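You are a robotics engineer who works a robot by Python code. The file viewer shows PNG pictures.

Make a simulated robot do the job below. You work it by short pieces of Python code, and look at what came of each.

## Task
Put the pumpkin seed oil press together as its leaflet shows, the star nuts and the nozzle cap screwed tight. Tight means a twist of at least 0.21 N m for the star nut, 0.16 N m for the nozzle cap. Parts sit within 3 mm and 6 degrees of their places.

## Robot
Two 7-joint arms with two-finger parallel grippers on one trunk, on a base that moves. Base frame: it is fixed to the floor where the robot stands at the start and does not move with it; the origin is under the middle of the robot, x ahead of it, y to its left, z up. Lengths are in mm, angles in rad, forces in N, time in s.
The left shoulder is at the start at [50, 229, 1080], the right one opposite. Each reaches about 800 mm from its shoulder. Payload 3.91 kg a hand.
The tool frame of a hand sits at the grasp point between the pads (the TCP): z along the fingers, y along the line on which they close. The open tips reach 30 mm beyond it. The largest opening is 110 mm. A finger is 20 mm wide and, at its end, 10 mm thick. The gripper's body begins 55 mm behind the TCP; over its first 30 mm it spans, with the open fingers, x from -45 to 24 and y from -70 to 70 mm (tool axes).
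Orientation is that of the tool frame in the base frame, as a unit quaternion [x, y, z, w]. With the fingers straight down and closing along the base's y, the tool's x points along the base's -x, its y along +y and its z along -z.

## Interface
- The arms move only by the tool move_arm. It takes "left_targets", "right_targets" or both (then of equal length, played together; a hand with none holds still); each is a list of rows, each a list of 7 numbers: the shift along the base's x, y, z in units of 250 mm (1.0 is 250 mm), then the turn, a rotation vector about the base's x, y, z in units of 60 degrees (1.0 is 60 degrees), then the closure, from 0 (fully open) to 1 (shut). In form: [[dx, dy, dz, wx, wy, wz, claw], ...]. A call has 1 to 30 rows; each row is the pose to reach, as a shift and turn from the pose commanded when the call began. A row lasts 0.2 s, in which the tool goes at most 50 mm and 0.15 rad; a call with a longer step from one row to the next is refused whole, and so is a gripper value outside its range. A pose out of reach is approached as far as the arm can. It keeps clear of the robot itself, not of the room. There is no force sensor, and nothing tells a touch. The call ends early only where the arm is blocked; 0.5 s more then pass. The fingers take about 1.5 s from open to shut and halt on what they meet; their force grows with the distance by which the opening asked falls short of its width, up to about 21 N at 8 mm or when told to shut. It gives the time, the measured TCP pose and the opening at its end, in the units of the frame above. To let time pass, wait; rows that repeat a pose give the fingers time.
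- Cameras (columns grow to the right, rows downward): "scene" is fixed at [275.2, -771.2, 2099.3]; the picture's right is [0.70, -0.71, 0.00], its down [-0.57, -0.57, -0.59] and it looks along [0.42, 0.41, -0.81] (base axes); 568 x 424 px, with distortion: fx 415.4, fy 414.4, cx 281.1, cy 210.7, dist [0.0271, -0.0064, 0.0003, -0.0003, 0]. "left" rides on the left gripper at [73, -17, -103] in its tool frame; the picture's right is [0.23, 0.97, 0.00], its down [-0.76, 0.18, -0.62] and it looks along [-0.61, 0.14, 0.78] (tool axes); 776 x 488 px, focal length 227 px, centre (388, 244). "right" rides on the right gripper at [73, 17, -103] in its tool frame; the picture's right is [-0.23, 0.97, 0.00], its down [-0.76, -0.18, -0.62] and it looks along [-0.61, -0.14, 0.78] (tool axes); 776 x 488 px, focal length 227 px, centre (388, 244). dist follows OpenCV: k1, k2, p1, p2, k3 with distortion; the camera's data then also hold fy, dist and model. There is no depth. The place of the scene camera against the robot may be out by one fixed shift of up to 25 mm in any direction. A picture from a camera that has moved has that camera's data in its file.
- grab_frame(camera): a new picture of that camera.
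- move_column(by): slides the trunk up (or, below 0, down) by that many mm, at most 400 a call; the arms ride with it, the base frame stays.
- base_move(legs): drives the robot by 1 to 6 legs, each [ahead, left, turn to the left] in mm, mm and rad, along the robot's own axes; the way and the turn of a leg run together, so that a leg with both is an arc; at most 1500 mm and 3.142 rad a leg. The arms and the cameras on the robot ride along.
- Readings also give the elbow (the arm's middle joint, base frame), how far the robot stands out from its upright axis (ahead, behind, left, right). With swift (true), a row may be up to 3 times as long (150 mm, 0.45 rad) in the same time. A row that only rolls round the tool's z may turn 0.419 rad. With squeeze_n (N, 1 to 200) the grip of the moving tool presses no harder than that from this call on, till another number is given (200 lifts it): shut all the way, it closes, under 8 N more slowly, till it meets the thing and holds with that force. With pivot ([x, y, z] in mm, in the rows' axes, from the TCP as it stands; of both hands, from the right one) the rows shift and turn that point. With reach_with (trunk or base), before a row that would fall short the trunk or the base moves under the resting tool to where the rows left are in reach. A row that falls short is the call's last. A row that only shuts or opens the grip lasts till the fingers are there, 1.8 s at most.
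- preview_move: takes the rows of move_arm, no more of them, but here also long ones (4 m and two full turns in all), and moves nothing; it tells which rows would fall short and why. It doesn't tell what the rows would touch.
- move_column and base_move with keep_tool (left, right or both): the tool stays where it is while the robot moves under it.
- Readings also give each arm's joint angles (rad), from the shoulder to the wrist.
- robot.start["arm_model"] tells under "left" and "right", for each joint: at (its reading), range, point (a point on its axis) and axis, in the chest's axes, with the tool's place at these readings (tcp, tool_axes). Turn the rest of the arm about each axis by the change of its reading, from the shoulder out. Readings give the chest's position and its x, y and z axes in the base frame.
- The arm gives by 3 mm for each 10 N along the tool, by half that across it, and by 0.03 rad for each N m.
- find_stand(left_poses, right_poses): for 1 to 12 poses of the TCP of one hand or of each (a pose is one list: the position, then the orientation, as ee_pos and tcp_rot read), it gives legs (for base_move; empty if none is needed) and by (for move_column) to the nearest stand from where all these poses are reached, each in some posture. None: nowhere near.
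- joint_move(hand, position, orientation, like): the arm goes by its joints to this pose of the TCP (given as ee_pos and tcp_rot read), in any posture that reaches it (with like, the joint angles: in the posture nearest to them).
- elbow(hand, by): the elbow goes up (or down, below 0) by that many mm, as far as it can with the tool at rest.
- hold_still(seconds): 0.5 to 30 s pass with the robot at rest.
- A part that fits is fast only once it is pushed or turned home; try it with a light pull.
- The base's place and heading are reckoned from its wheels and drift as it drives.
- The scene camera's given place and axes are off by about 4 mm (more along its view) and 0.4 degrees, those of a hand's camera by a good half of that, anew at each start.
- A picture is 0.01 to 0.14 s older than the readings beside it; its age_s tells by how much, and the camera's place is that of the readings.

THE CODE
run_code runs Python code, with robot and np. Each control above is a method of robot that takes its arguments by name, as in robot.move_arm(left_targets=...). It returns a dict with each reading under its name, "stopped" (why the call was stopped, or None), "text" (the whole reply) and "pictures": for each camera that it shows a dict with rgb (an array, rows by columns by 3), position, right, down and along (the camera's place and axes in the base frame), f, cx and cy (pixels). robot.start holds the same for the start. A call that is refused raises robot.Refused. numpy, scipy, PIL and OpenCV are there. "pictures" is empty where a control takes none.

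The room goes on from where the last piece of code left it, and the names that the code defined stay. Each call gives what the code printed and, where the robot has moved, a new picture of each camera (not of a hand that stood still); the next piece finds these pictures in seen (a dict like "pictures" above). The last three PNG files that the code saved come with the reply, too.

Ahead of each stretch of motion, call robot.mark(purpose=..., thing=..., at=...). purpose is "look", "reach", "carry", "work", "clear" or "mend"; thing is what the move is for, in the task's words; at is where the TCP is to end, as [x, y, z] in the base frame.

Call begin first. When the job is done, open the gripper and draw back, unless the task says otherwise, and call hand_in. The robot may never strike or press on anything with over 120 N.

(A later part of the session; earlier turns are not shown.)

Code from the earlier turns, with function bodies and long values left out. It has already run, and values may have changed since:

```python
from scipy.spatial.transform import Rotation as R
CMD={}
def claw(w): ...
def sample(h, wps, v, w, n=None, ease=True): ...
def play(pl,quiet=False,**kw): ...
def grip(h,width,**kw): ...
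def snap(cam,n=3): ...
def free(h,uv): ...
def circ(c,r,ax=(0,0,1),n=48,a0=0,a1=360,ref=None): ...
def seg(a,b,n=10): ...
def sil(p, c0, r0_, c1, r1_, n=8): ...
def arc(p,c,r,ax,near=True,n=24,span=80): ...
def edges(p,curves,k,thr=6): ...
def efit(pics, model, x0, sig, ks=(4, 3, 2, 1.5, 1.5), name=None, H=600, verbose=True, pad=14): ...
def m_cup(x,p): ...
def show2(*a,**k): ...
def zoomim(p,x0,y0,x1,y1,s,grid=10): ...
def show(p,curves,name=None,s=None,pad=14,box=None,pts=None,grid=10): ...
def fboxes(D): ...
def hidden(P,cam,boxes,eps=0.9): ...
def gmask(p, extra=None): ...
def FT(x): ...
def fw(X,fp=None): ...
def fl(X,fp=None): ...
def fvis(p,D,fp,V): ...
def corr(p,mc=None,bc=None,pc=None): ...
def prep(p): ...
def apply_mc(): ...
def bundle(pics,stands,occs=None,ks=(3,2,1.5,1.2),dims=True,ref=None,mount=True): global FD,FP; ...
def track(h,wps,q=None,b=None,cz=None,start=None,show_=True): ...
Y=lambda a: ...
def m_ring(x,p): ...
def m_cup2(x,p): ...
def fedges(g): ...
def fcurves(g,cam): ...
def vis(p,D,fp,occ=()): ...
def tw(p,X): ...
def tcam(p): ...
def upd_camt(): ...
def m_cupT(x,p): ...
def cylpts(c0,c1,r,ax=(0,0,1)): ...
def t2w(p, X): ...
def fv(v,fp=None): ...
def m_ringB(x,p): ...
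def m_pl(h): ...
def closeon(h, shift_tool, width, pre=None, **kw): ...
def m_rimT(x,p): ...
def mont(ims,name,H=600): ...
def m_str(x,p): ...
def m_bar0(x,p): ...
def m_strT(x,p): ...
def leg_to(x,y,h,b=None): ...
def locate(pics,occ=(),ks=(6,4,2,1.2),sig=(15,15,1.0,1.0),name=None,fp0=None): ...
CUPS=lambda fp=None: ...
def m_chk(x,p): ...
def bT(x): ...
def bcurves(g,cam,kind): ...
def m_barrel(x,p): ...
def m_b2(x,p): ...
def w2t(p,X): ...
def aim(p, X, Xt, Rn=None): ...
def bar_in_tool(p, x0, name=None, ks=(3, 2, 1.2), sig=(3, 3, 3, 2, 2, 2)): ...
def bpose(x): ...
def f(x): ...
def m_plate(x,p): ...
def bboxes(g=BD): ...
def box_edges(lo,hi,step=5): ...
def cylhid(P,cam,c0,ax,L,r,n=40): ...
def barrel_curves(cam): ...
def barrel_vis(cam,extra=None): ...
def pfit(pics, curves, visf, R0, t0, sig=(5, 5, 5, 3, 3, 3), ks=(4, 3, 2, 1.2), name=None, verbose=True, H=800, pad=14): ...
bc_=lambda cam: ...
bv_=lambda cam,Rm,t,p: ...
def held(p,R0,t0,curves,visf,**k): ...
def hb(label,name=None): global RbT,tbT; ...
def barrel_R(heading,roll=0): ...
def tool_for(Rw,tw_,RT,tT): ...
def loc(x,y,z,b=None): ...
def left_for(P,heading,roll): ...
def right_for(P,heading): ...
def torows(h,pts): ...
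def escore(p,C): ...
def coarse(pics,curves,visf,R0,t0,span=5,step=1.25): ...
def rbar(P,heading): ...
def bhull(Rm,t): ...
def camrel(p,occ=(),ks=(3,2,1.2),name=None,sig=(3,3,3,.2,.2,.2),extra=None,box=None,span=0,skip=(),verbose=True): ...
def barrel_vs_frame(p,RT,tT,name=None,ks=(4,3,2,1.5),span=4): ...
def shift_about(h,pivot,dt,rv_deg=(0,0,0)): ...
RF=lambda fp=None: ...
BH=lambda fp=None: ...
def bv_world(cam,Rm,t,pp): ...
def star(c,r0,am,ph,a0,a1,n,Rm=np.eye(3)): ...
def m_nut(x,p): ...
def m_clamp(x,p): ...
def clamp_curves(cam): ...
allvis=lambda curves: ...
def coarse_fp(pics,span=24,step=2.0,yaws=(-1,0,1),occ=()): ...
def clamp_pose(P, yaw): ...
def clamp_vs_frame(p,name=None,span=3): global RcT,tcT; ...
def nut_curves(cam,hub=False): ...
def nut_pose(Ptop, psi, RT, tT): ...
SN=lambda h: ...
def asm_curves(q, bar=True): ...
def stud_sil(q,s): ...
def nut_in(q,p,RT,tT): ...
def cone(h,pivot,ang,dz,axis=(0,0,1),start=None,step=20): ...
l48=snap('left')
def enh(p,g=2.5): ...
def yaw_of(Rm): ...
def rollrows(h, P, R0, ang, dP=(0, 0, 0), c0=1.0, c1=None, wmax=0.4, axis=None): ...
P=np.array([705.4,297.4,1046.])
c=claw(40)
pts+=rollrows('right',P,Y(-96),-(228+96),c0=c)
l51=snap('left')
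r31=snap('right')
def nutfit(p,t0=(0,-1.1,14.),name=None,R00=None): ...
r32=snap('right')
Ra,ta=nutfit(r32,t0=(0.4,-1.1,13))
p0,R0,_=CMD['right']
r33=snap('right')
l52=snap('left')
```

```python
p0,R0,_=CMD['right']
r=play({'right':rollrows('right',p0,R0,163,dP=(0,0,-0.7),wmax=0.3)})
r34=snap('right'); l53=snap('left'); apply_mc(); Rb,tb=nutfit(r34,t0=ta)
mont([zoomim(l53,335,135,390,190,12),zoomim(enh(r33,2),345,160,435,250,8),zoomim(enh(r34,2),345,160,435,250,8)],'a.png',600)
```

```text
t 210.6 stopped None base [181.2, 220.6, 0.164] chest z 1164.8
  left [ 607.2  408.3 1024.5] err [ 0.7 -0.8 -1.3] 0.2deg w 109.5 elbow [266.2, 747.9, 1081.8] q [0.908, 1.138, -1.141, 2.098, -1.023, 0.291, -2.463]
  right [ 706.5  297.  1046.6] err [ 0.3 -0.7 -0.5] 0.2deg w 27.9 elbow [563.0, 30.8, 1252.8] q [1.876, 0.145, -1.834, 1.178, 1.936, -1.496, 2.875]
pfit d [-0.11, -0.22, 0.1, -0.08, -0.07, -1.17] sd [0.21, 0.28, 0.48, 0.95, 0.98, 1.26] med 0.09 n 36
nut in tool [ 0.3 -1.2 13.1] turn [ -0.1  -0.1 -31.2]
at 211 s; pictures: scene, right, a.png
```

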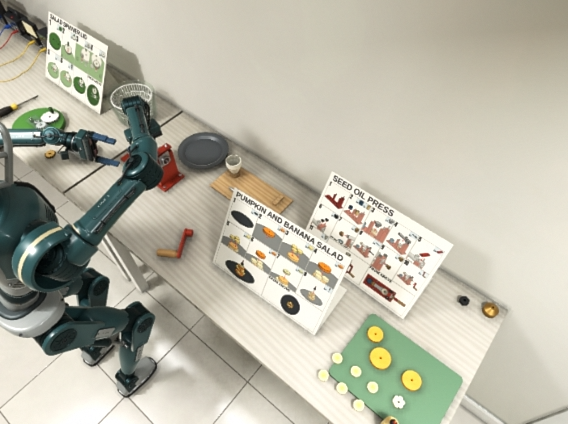

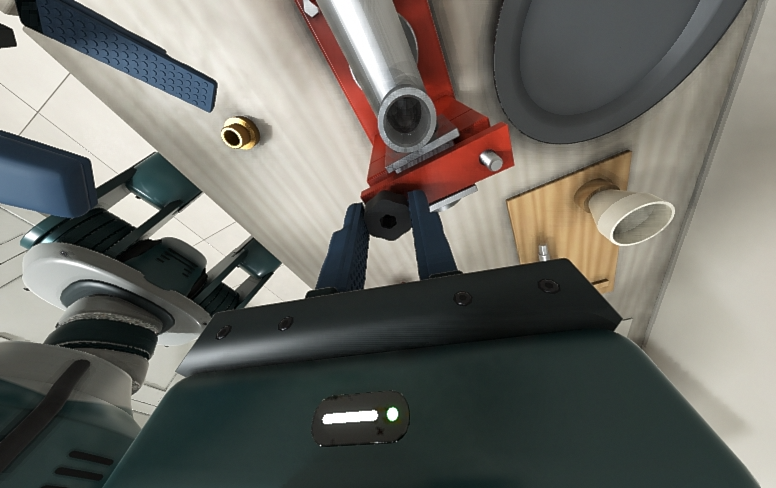

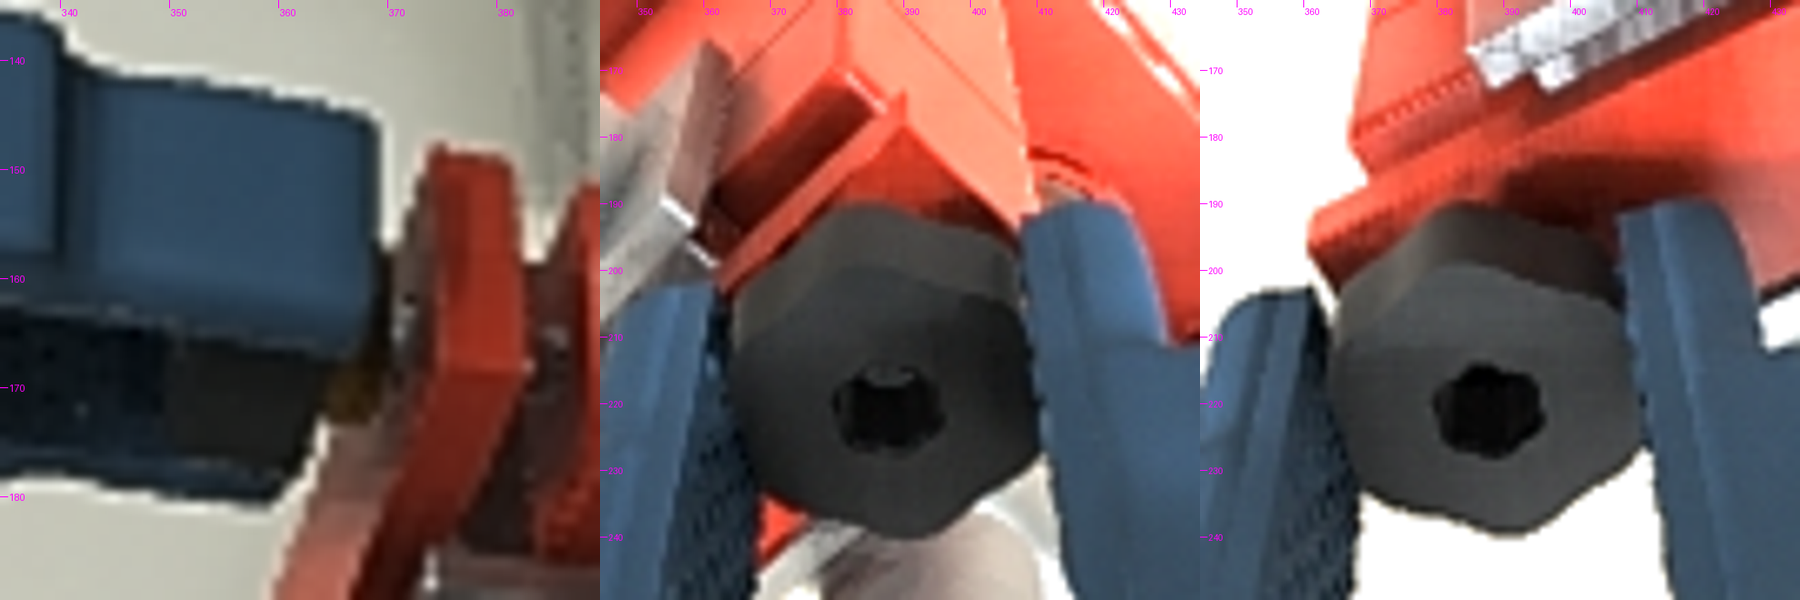

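```python
def regrip(h,back,opening=40,dP=(0,0,0)):
    grip(h,opening)
    p0,R0,c=CMD[h]
    pts=rollrows(h,p0,R0,-back,dP=dP,c0=c)
    pts.append((pts[-1][0],pts[-1][1],1.0))
    return play({h:pts})
regrip('right',327,dP=(0,0,0.3))
r35=snap('right'); apply_mc(); Ra,ta=nutfit(r35,t0=(0.4,-1.1,13))
p0,R0,_=CMD['right']
r=play({'right':rollrows('right',p0,R0,164,dP=(0,0,-0.6),wmax=0.3)})
r36=snap('right'); l54=snap('left'); apply_mc(); Rb,tb=nutfit(r36,t0=ta)
mont([zoomim(l54,335,135,390,190,12),zoomim(enh(r35,2),345,160,435,250,8),zoomim(enh(r36,2),345,160,435,250,8)],'a.png',600)
```

```text
t 211.1 stopped None base [181.2, 220.7, 0.166] chest z 1164.9
  left [ 607.   409.  1024.4] err [ 0.5 -0.1 -1.4] 0.3deg w 109.5 elbow [266.2, 747.9, 1081.8] q [0.908, 1.138, -1.141, 2.098, -1.023, 0.291, -2.463]
  right [ 706.3  298.4 1047. ] err [ 0.1  0.7 -0.1] 0.1deg w 40.1 elbow [566.1, 32.9, 1255.0] q [1.878, 0.145, -1.833, 1.176, 1.936, -1.497, 2.876]
t 215.2 stopped None base [181.3, 220.7, 0.166] chest z 1165.6
  left [ 607.1  408.9 1024.4] err [ 0.6 -0.2 -1.4] 0.3deg w 109.5 elbow [266.6, 749.7, 1081.7] q [0.904, 1.136, -1.14, 2.096, -1.021, 0.291, -2.466]
  right [ 706.1  297.1 1047.4] err [-0.1 -0.6  0. ] 0.4deg w 28.2 elbow [575.3, 27.0, 1204.1] q [1.693, 0.164, -1.524, 1.178, 1.653, -1.681, -2.793]
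pfit d [-0.08, 0.75, -1.14, -0.06, -0.05, 3.94] sd [0.19, 0.35, 0.58, 0.98, 0.96, 1.43] med 0.12 n 32
nut in tool [-0.3 -1.  14.1] turn [-0.1 -0.1  1.9]
t 218.1 stopped None base [181.2, 220.7, 0.166] chest z 1163.2
  left [ 606.8  408.4 1024.3] err [ 0.3 -0.7 -1.5] 0.3deg w 109.5 elbow [264.7, 751.0, 1081.8] q [0.908, 1.138, -1.141, 2.098, -1.023, 0.291, -2.463]
  right [ 705.6  296.2 1047. ] err [-0.6 -1.5  0.2] 0.2deg w 27.9 elbow [573.6, 32.3, 1221.5] q [1.765, 0.162, -1.644, 1.176, 1.761, -1.613, 0.065]
pfit d [-0.09, -0.23, 0.37, -0.04, -0.01, 3.47] sd [0.17, 0.3, 0.5, 0.91, 0.96, 1.34] med 0.11 n 40
nut in tool [-0.1 -0.9 13.8] turn [-0.  -0.   1.5]
at 218 s; pictures: scene, right, a.png
```

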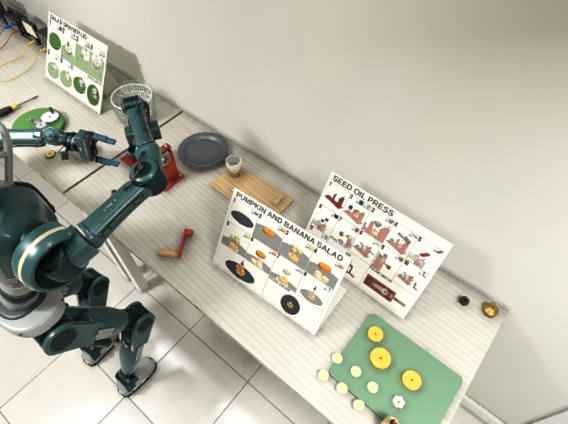

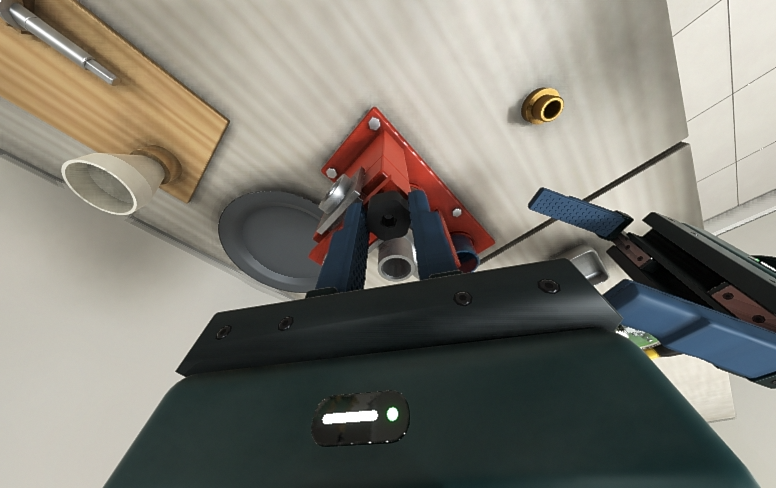

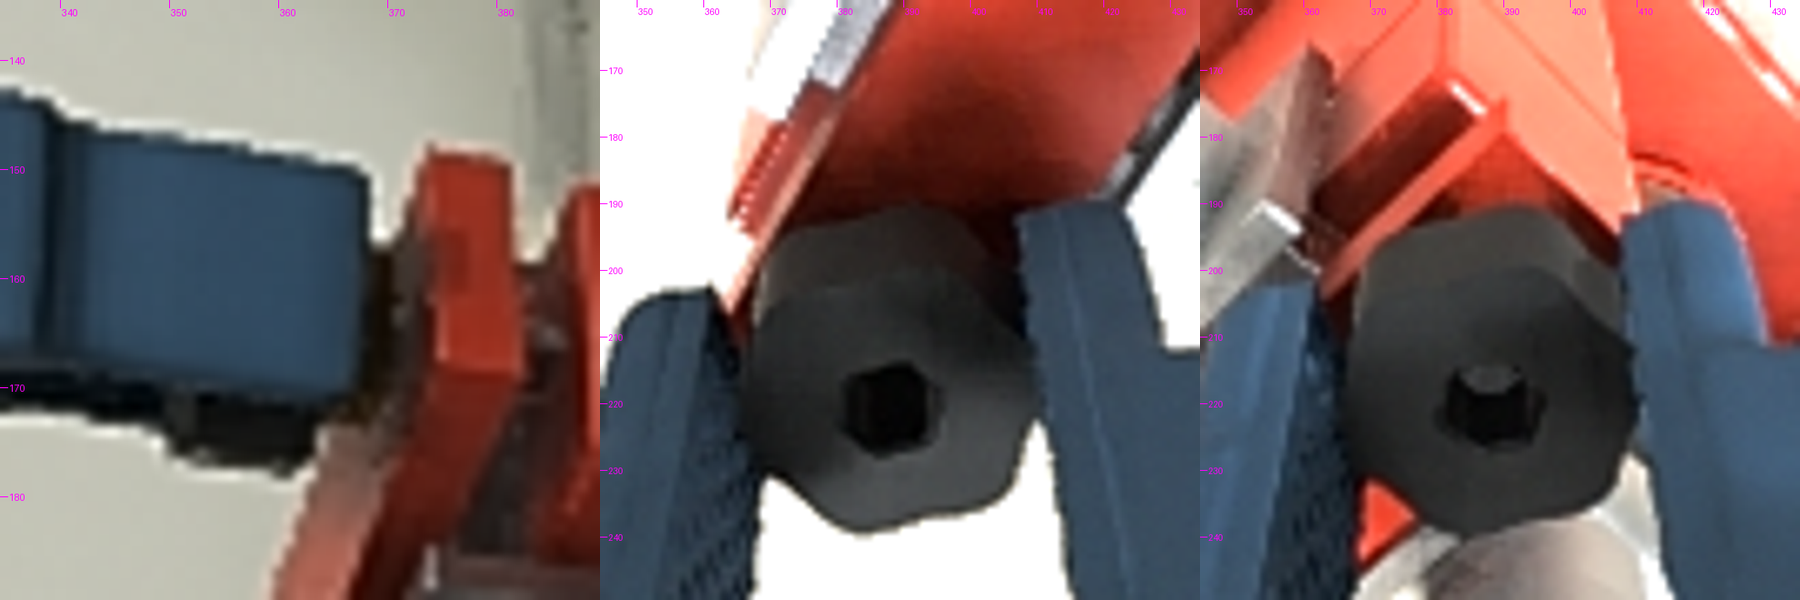

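```python
p0,R0,_=CMD['right']
r=play({'right':rollrows('right',p0,R0,163,dP=(0,0,-0.6),wmax=0.22)})
r37=snap('right'); l55=snap('left'); apply_mc(); Rb,tb=nutfit(r37,t0=ta)
mont([zoomim(l55,335,135,390,190,12),zoomim(enh(r36,2),345,160,435,250,8),zoomim(enh(r37,2),345,160,435,250,8)],'a.png',600)
```

```text
t 221.3 stopped None base [181.3, 220.7, 0.166] chest z 1166.8
  left [ 607.1  408.9 1024.4] err [ 0.6 -0.2 -1.4] 0.1deg w 109.5 elbow [265.9, 747.7, 1079.2] q [0.902, 1.136, -1.14, 2.096, -1.021, 0.29, -2.47]
  right [ 705.4  296.6 1046.4] err [-0.8 -1.1  0.2] 0.3deg w 27.9 elbow [566.7, 33.1, 1245.8] q [1.854, 0.148, -1.801, 1.176, 1.901, -1.515, 2.88]
pfit d [-0.02, -0.09, 0.08, -0.05, -0.09, 0.17] sd [0.21, 0.44, 0.73, 0.98, 0.91, 0.0] med 0.12 n 36
nut in tool [-0.3 -1.  14.1] turn [-0.1 -0.1  2.2]
at 221 s; pictures: scene, right, a.png
```

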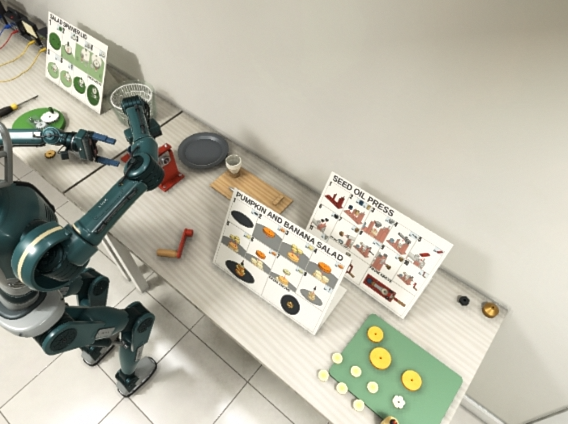

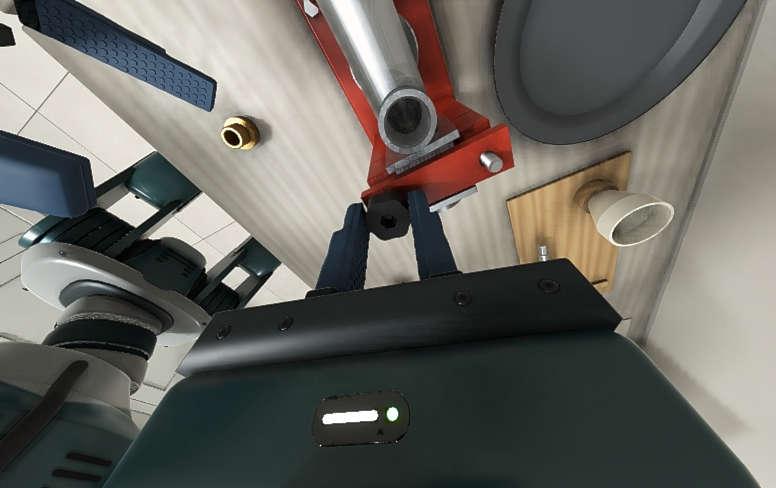

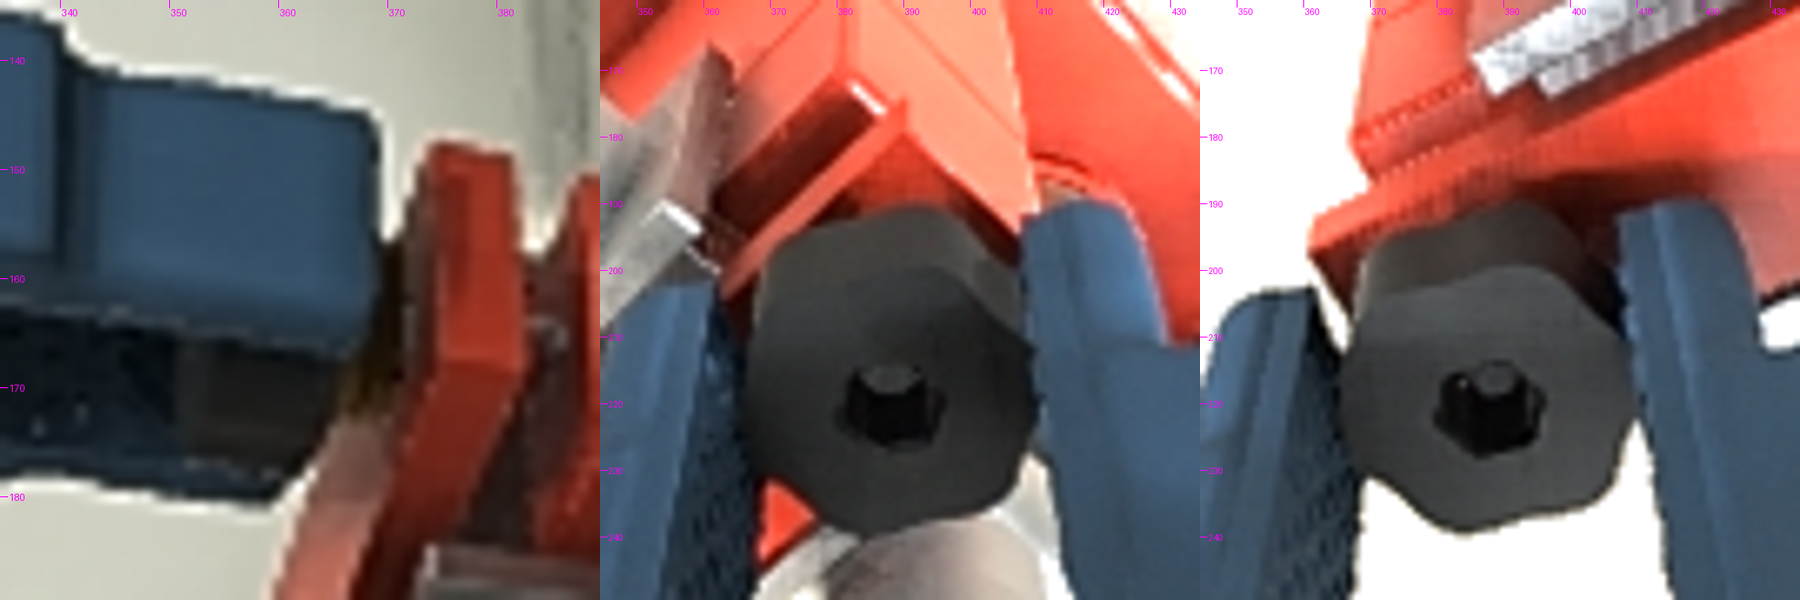

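```python
regrip('right',327,dP=(0,0,0.5))
r38=snap('right'); apply_mc(); Ra,ta=nutfit(r38,t0=(0.,-1.1,14.5))
p0,R0,_=CMD['right']
r=play({'right':rollrows('right',p0,R0,140,dP=(0,0,-0.5),wmax=0.2)})
r39=snap('right'); l56=snap('left'); apply_mc(); Rb,tb=nutfit(r39,t0=ta)
mont([zoomim(l56,335,135,390,190,12),zoomim(enh(r38,2),345,160,435,250,8),zoomim(enh(r39,2),345,160,435,250,8)],'a.png',600)
```

```text
t 221.9 stopped None base [181.2, 220.7, 0.166] chest z 1166.8
  left [ 607.1  408.9 1024.5] err [ 0.6 -0.2 -1.3] 0.1deg w 109.5 elbow [265.9, 747.7, 1079.2] q [0.902, 1.136, -1.14, 2.096, -1.021, 0.29, -2.47]
  right [ 705.4  296.6 1046.5] err [-0.8 -1.1  0.3] 0.3deg w 40.0 elbow [566.7, 33.1, 1245.8] q [1.854, 0.148, -1.801, 1.176, 1.901, -1.515, 2.88]
t 226.2 stopped None base [181.2, 220.7, 0.166] chest z 1168.5
  left [ 607.1  408.8 1024.4] err [ 0.6 -0.3 -1.4] 0.1deg w 109.5 elbow [266.2, 749.3, 1082.3] q [0.883, 1.131, -1.133, 2.091, -1.012, 0.29, -2.491]
  right [ 705.7  296.4 1046.7] err [-0.5 -1.3  0. ] 0.3deg w 28.1 elbow [575.3, 28.9, 1205.5] q [1.686, 0.164, -1.532, 1.178, 1.653, -1.67, -2.787]
pfit d [1.29, -0.06, 1.24, -0.21, -0.29, -0.04] sd [0.2, 0.52, 0.77, 0.96, 0.96, 2.14] med 0.32 n 27
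nut in tool [ 0.4 -2.3 13.3] turn [ -0.2  -0.3 -14. ]
t 229.5 stopped None base [181.3, 220.7, 0.166] chest z 1175.2
  left [ 607.2  408.6 1024.3] err [ 0.7 -0.5 -1.5] 0.3deg w 109.5 elbow [262.6, 746.1, 1084.1] q [0.866, 1.127, -1.126, 2.084, -1.005, 0.288, -2.51]
  right [ 705.9  296.  1045.1] err [-0.3 -1.7 -1.1] 0.6deg w 28.1 elbow [578.3, 29.1, 1218.6] q [1.705, 0.168, -1.581, 1.187, 1.688, -1.637, -0.342]
pfit d [-1.09, -0.3, -0.45, -0.18, 0.15, -0.79] sd [0.17, 0.33, 0.52, 0.89, 0.93, 1.37] med 0.17 n 41
nut in tool [ 0.2 -1.2 13.7] turn [ -0.1   0.2 -22.8]
at 229 s; pictures: scene, right, a.png
```

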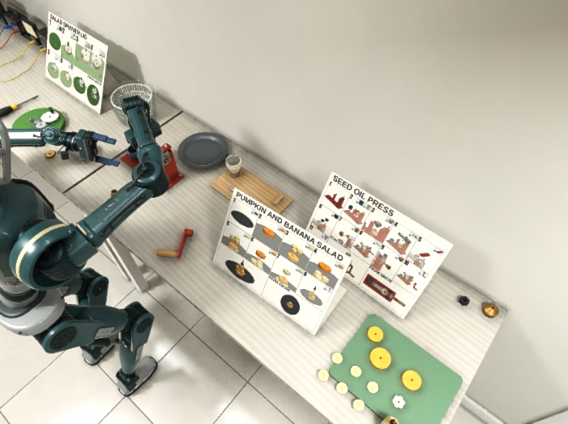

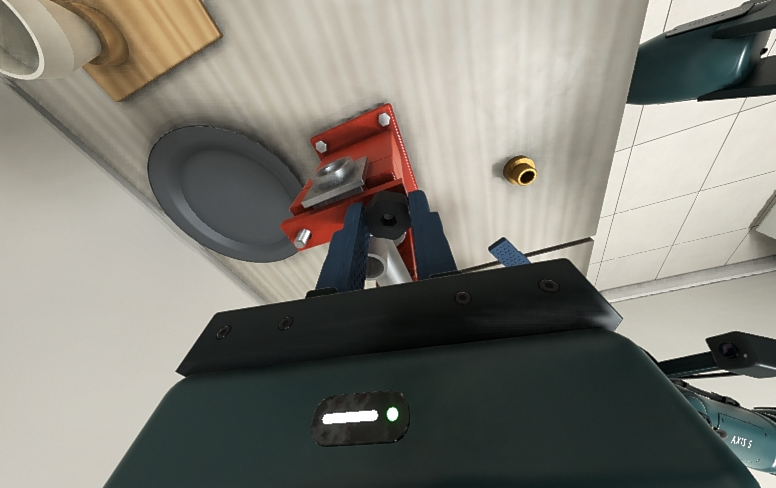

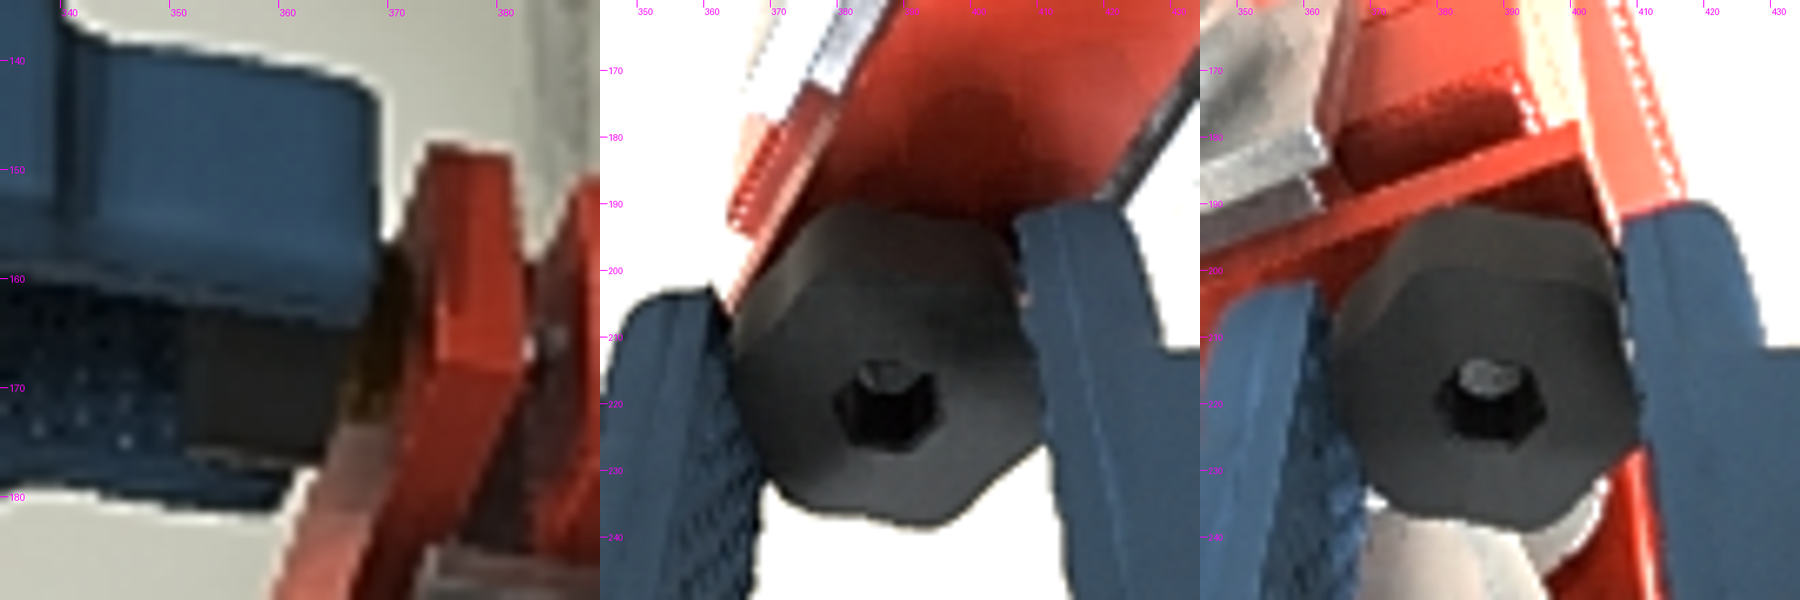

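```python
p0,R0,_=CMD['right']
r=play({'right':rollrows('right',p0,R0,40,dP=(0,0,0),wmax=0.15)})
r40=snap('right'); l57=snap('left'); apply_mc(); Rb,tb=nutfit(r40,t0=tb)
mont([zoomim(l57,335,135,390,190,12),zoomim(enh(r39,2),345,160,435,250,8),zoomim(enh(r40,2),345,160,435,250,8)],'a.png',600)
```

```text
t 231.2 stopped None base [181.2, 220.6, 0.164] chest z 1176.8
  left [ 606.9  408.4 1024.6] err [ 0.4 -0.7 -1.2] 0.2deg w 109.5 elbow [264.4, 747.1, 1084.5] q [0.862, 1.126, -1.124, 2.084, -1.004, 0.288, -2.515]
  right [ 705.6  296.2 1045. ] err [-0.6 -1.5 -1.2] 0.6deg w 28.0 elbow [575.7, 28.5, 1218.7] q [1.709, 0.166, -1.593, 1.183, 1.696, -1.63, 0.356]
pfit d [0.25, 0.26, -0.38, -0.32, 0.14, -0.64] sd [0.22, 0.33, 0.57, 0.93, 0.98, 1.38] med 0.19 n 40
nut in tool [ 0.1 -1.6 14.1] turn [ -0.3   0.2 -22.6]
at 231 s; pictures: scene, right, a.png
```

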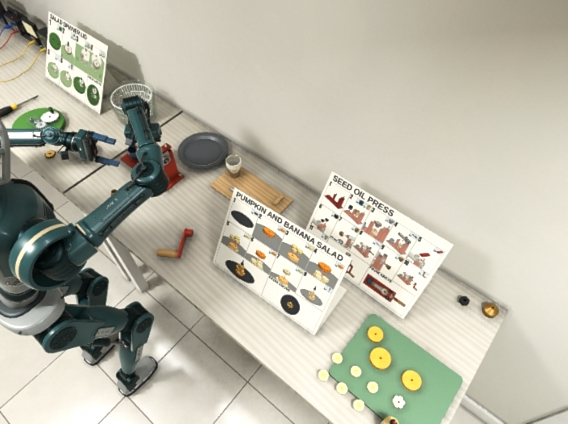

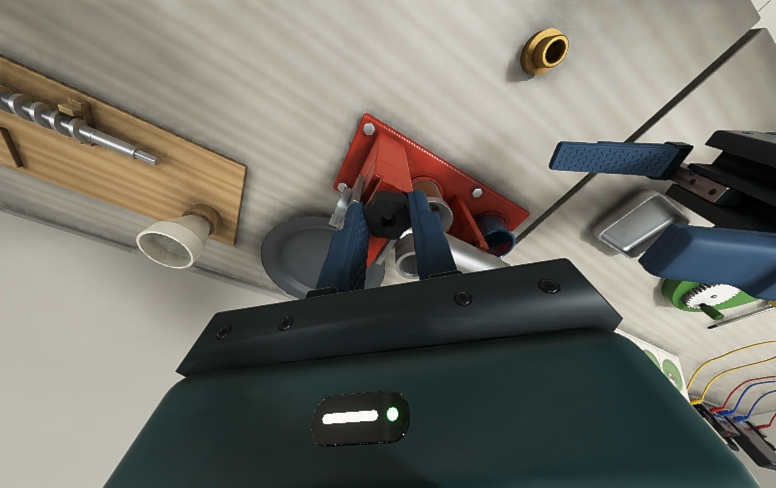

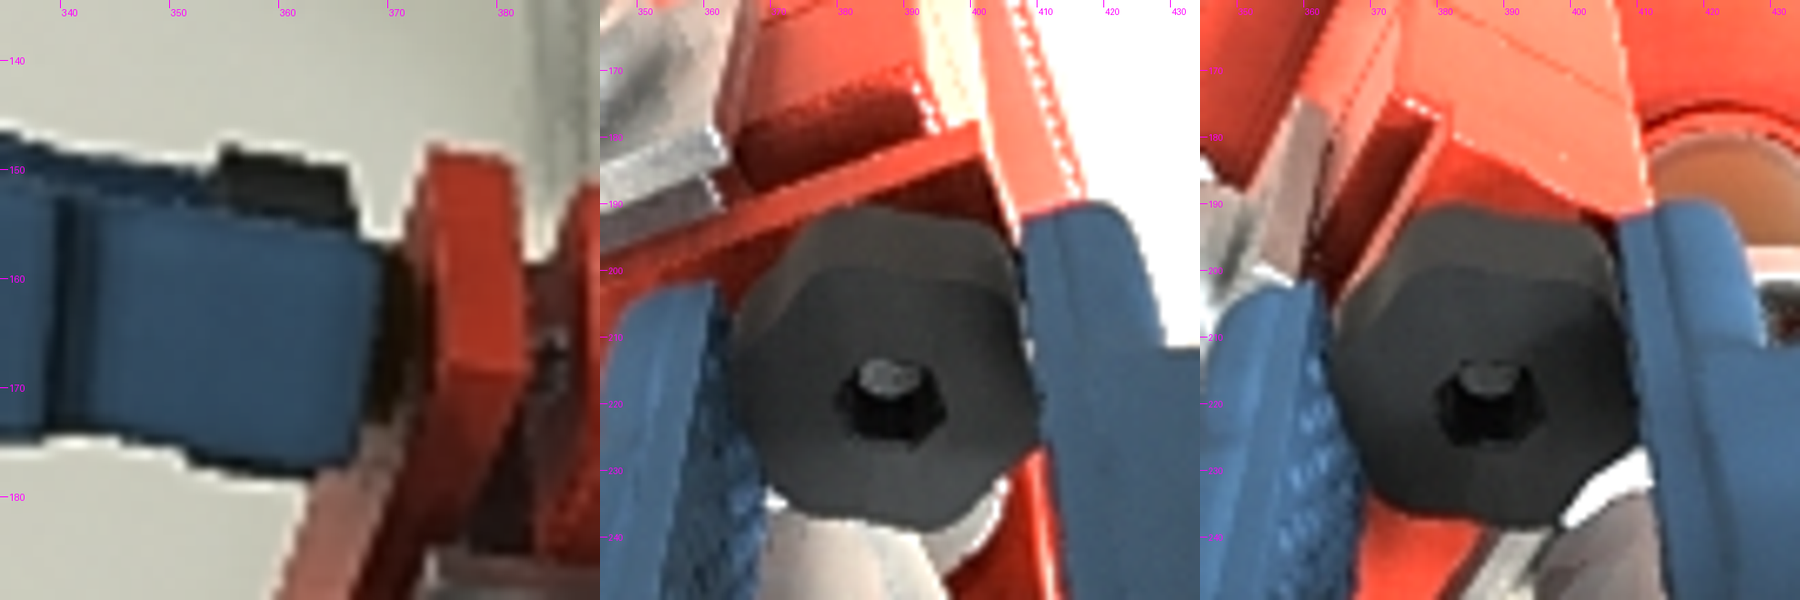

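```python
p0,R0,_=CMD['right']
r=play({'right':rollrows('right',p0,R0,80,dP=(0,0,-0.2),wmax=0.17)})
r41=snap('right'); l58=snap('left'); apply_mc(); Rb,tb=nutfit(r41,t0=tb)
mont([zoomim(l58,335,135,390,190,12),zoomim(enh(r40,2),345,160,435,250,8),zoomim(enh(r41,2),345,160,435,250,8)],'a.png',600)
```

```text
t 233.4 stopped None base [181.2, 220.7, 0.166] chest z 1176.7
  left [ 606.9  408.6 1024.5] err [ 0.4 -0.5 -1.3] 0.2deg w 109.5 elbow [264.4, 747.1, 1084.5] q [0.859, 1.126, -1.124, 2.082, -1.002, 0.288, -2.519]
  right [ 705.1  296.1 1044.6] err [-1.1 -1.6 -1.4] 0.1deg w 28.0 elbow [572.1, 27.8, 1224.7] q [1.73, 0.168, -1.63, 1.189, 1.73, -1.6, 1.744]
pfit d [-0.44, -0.25, 0.1, -0.07, -0.23, -0.01] sd [0.17, 0.31, 0.51, 0.88, 0.91, 1.4] med 0.13 n 43
nut in tool [ 0.2 -1.1 14. ] turn [ -0.1  -0.2 -22. ]
at 233 s; pictures: scene, right, a.png
```

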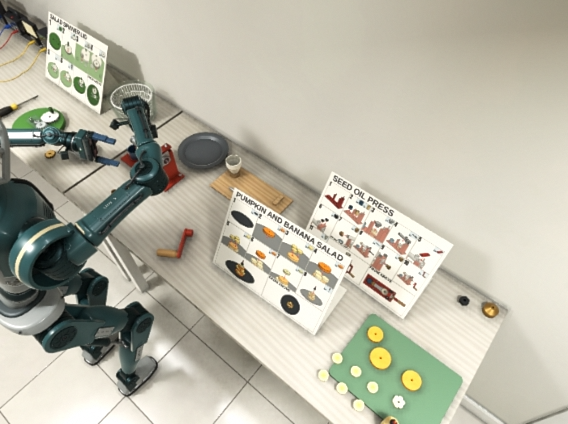

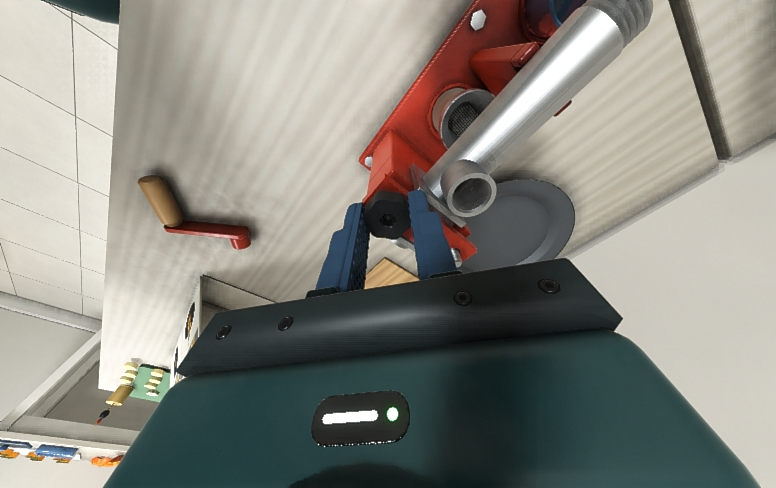

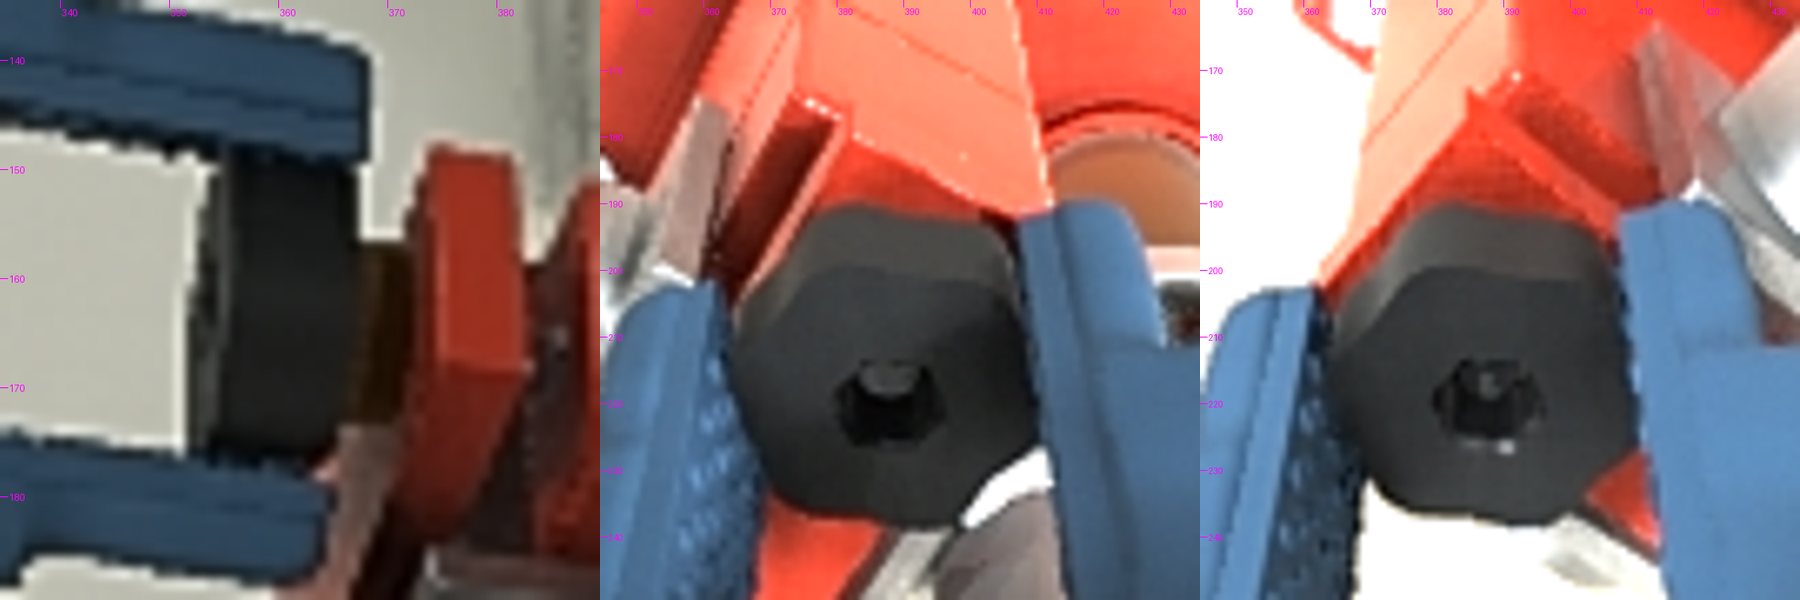

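```python
p0,R0,_=CMD['right']
r=play({'right':rollrows('right',p0,R0,68,dP=(0,0,-0.1),wmax=0.17)})
r42=snap('right'); l59=snap('left'); apply_mc(); Rb,tb=nutfit(r42,t0=tb)
mont([zoomim(enh(l59,1.6),335,135,390,190,12),zoomim(enh(r41,2),345,160,435,250,8),zoomim(enh(r42,2),345,160,435,250,8)],'a.png',600)
```

```text
t 235.6 stopped None base [181.2, 220.7, 0.166] chest z 1176.3
  left [ 606.9  408.6 1024.6] err [ 0.4 -0.5 -1.2] 0.2deg w 109.5 elbow [264.4, 747.1, 1084.5] q [0.86, 1.126, -1.124, 2.082, -1.004, 0.288, -2.517]
  right [ 705.6  296.3 1044.4] err [-0.6 -1.4 -1.5] 0.3deg w 27.7 elbow [578.1, 26.0, 1233.9] q [1.768, 0.164, -1.695, 1.187, 1.787, -1.56, 2.925]
pfit d [-0.02, 0.28, -0.42, -0.14, -0.06, -0.34] sd [0.2, 0.31, 0.52, 0.95, 0.98, 1.32] med 0.13 n 36
nut in tool [-0.1 -1.1 14.4] turn [ -0.1  -0.  -22.3]
at 236 s; pictures: scene, right, a.png
```

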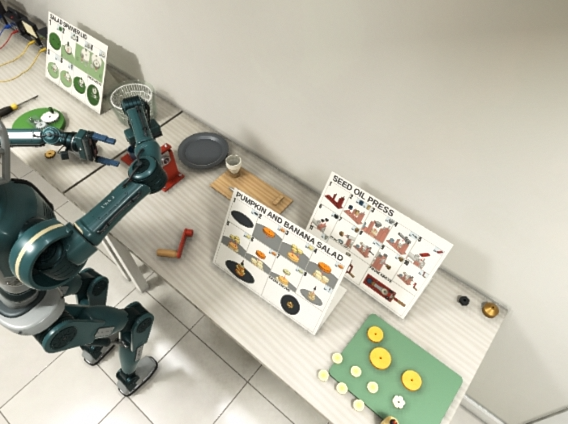

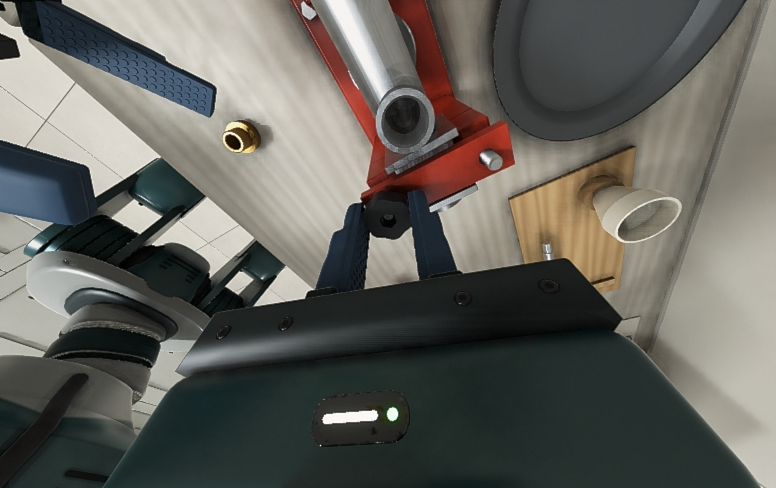

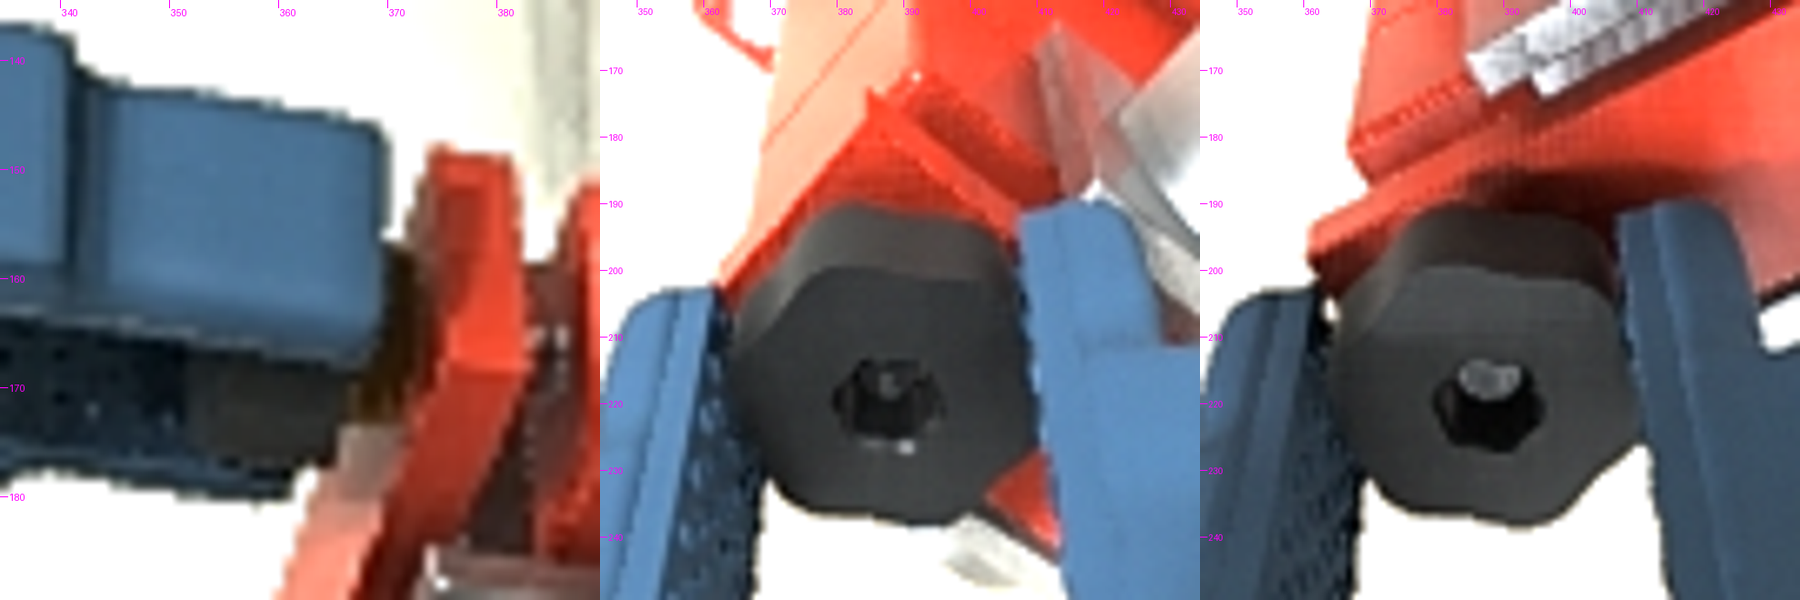

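```python
regrip('right',280,dP=(0,0,0.0))
r43=snap('right'); apply_mc(); Ra,ta=nutfit(r43,t0=(0.,-1.1,14.5))
p0,R0,_=CMD['right']
r=play({'right':rollrows('right',p0,R0,100,dP=(0,0,-0.4),wmax=0.18)})
r44=snap('right'); l60=snap('left'); apply_mc(); Rb,tb=nutfit(r44,t0=ta)
mont([zoomim(enh(l60,1.6),335,135,390,190,12),zoomim(enh(r43,2),345,160,435,250,8),zoomim(enh(r44,2),345,160,435,250,8)],'a.png',600)
```

```text
t 236.5 stopped None base [181.3, 220.7, 0.166] chest z 1176.3
  left [ 607.1  409.  1024.4] err [ 0.6 -0.1 -1.4] 0.3deg w 109.5 elbow [264.4, 747.1, 1084.5] q [0.86, 1.126, -1.124, 2.082, -1.004, 0.288, -2.517]
  right [ 706.6  298.8 1045.8] err [ 0.4  1.1 -0.1] 0.2deg w 39.6 elbow [572.3, 28.1, 1238.5] q [1.768, 0.162, -1.693, 1.182, 1.785, -1.56, 2.918]
t 240.2 stopped None base [181.2, 220.6, 0.164] chest z 1172.7
  left [ 607.1  408.7 1024.5] err [ 0.6 -0.4 -1.3] 0.3deg w 109.5 elbow [263.4, 746.2, 1085.6] q [0.873, 1.129, -1.129, 2.087, -1.007, 0.29, -2.503]
  right [ 704.   295.8 1045.7] err [-2.2 -1.9 -0.2] 0.2deg w 28.1 elbow [576.2, 23.7, 1208.5] q [1.682, 0.169, -1.538, 1.187, 1.655, -1.663, -1.948]
pfit d [0.01, -1.18, -0.77, -0.23, -0.01, -0.41] sd [0.19, 0.37, 0.59, 0.98, 0.99, 1.57] med 0.17 n 30
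nut in tool [ 1.2 -1.1 15.3] turn [-0.2 -0.  -2.4]
t 242.9 stopped None base [181.3, 220.7, 0.166] chest z 1176.6
  left [ 607.1  408.8 1024.3] err [ 0.6 -0.3 -1.5] 0.3deg w 109.5 elbow [263.6, 747.9, 1084.5] q [0.855, 1.124, -1.122, 2.08, -1.0, 0.288, -2.524]
  right [ 705.   298.  1047.1] err [-1.2  0.3  1.6] 0.2deg w 27.8 elbow [577.4, 25.3, 1215.8] q [1.695, 0.171, -1.573, 1.19, 1.679, -1.632, -0.206]
pfit d [-0.12, -0.02, -0.0, -0.16, 0.09, -0.35] sd [0.17, 0.31, 0.51, 0.9, 0.96, 1.38] med 0.13 n 39
nut in tool [ 1.2 -0.9 15.3] turn [-0.2  0.1 -2.4]
at 243 s; pictures: scene, right, a.png
```

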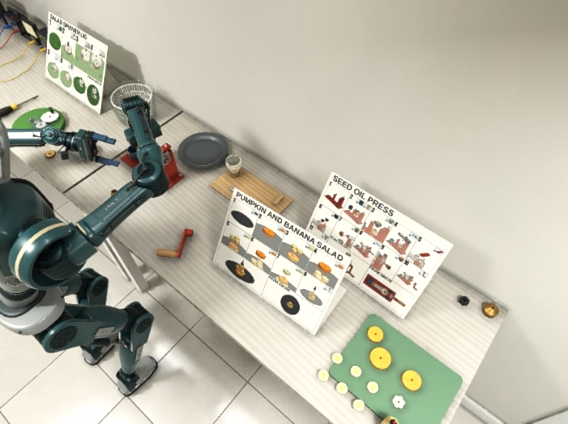

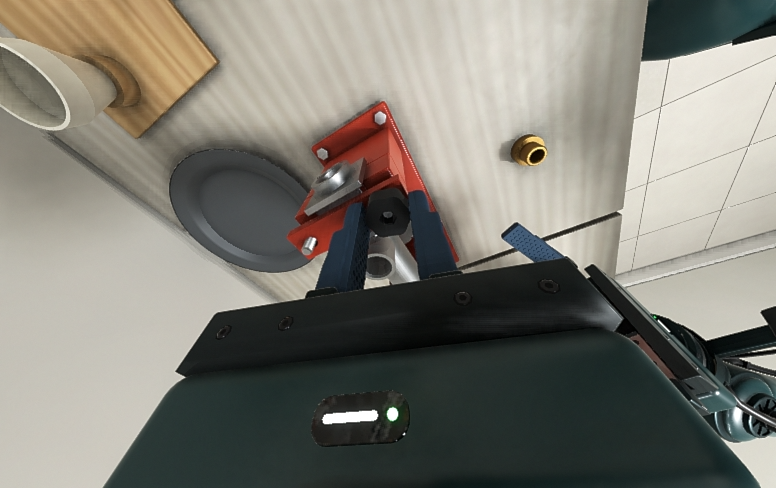

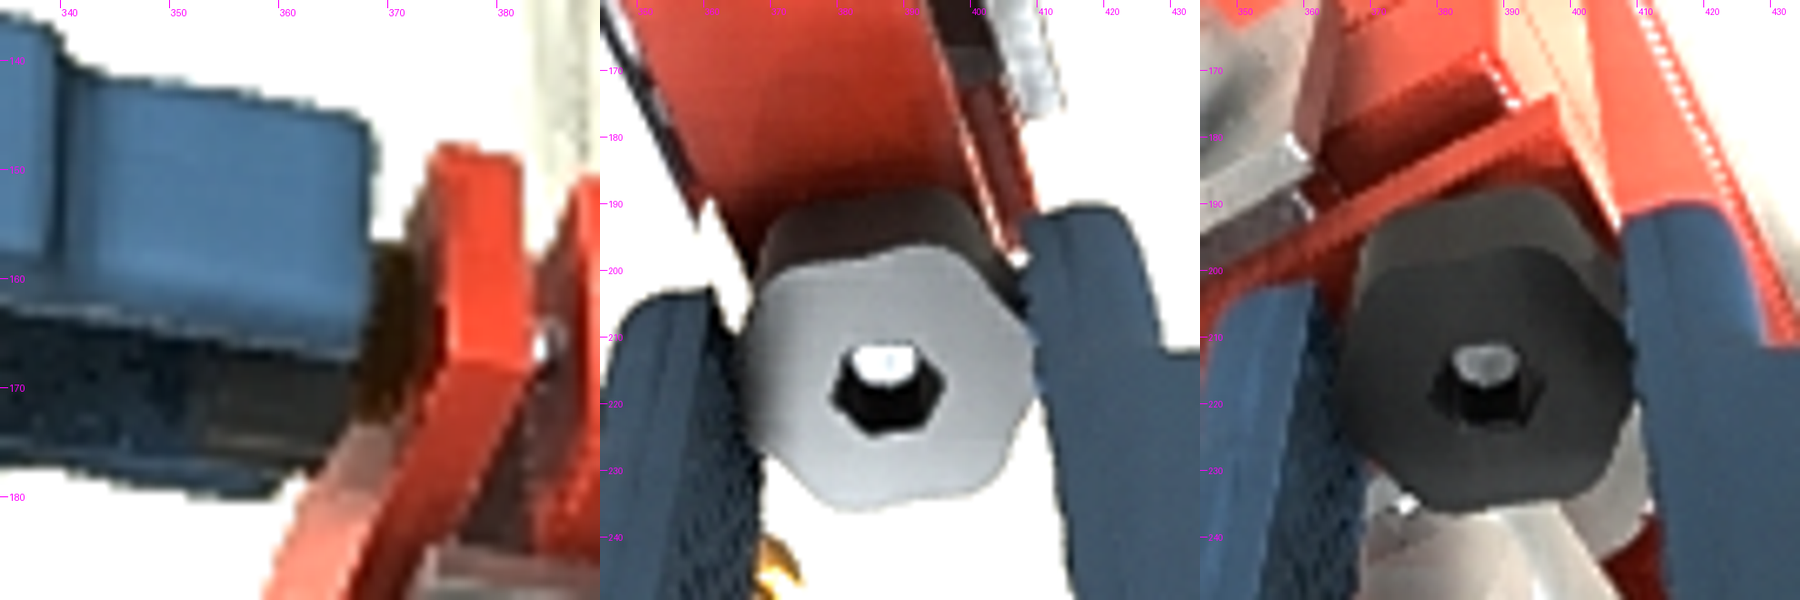

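```python
p0,R0,_=CMD['right']
r=play({'right':rollrows('right',p0,R0,95,dP=(-0.6,-0.4,-0.2),wmax=0.18)})
r45=snap('right'); l61=snap('left'); apply_mc(); Rb,tb=nutfit(r45,t0=ta)
mont([zoomim(enh(l58,1.8),345,140,390,185,14),zoomim(enh(l61,1.8),345,140,390,185,14),zoomim(enh(r45,2),345,160,435,250,8)],'a.png',630)
```

```text
t 245.3 stopped None base [181.3, 220.7, 0.166] chest z 1172.0
  left [ 607.2  409.1 1024.4] err [ 0.7 -0.  -1.4] 0.3deg w 109.5 elbow [262.4, 748.4, 1083.4] q [0.878, 1.131, -1.131, 2.087, -1.009, 0.29, -2.498]
  right [ 705.4  296.8 1044.6] err [-0.2 -0.5 -0.7] 0.5deg w 27.8 elbow [574.0, 26.1, 1221.8] q [1.737, 0.173, -1.625, 1.196, 1.726, -1.606, 1.447]
pfit d [0.09, 0.17, -0.32, 0.11, 0.66, -1.36] sd [0.16, 0.31, 0.5, 0.89, 0.91, 1.42] med 0.15 n 43
nut in tool [ 1.  -1.2 15.6] turn [0.1 0.7 0.6]
at 245 s; pictures: scene, right, a.png
```

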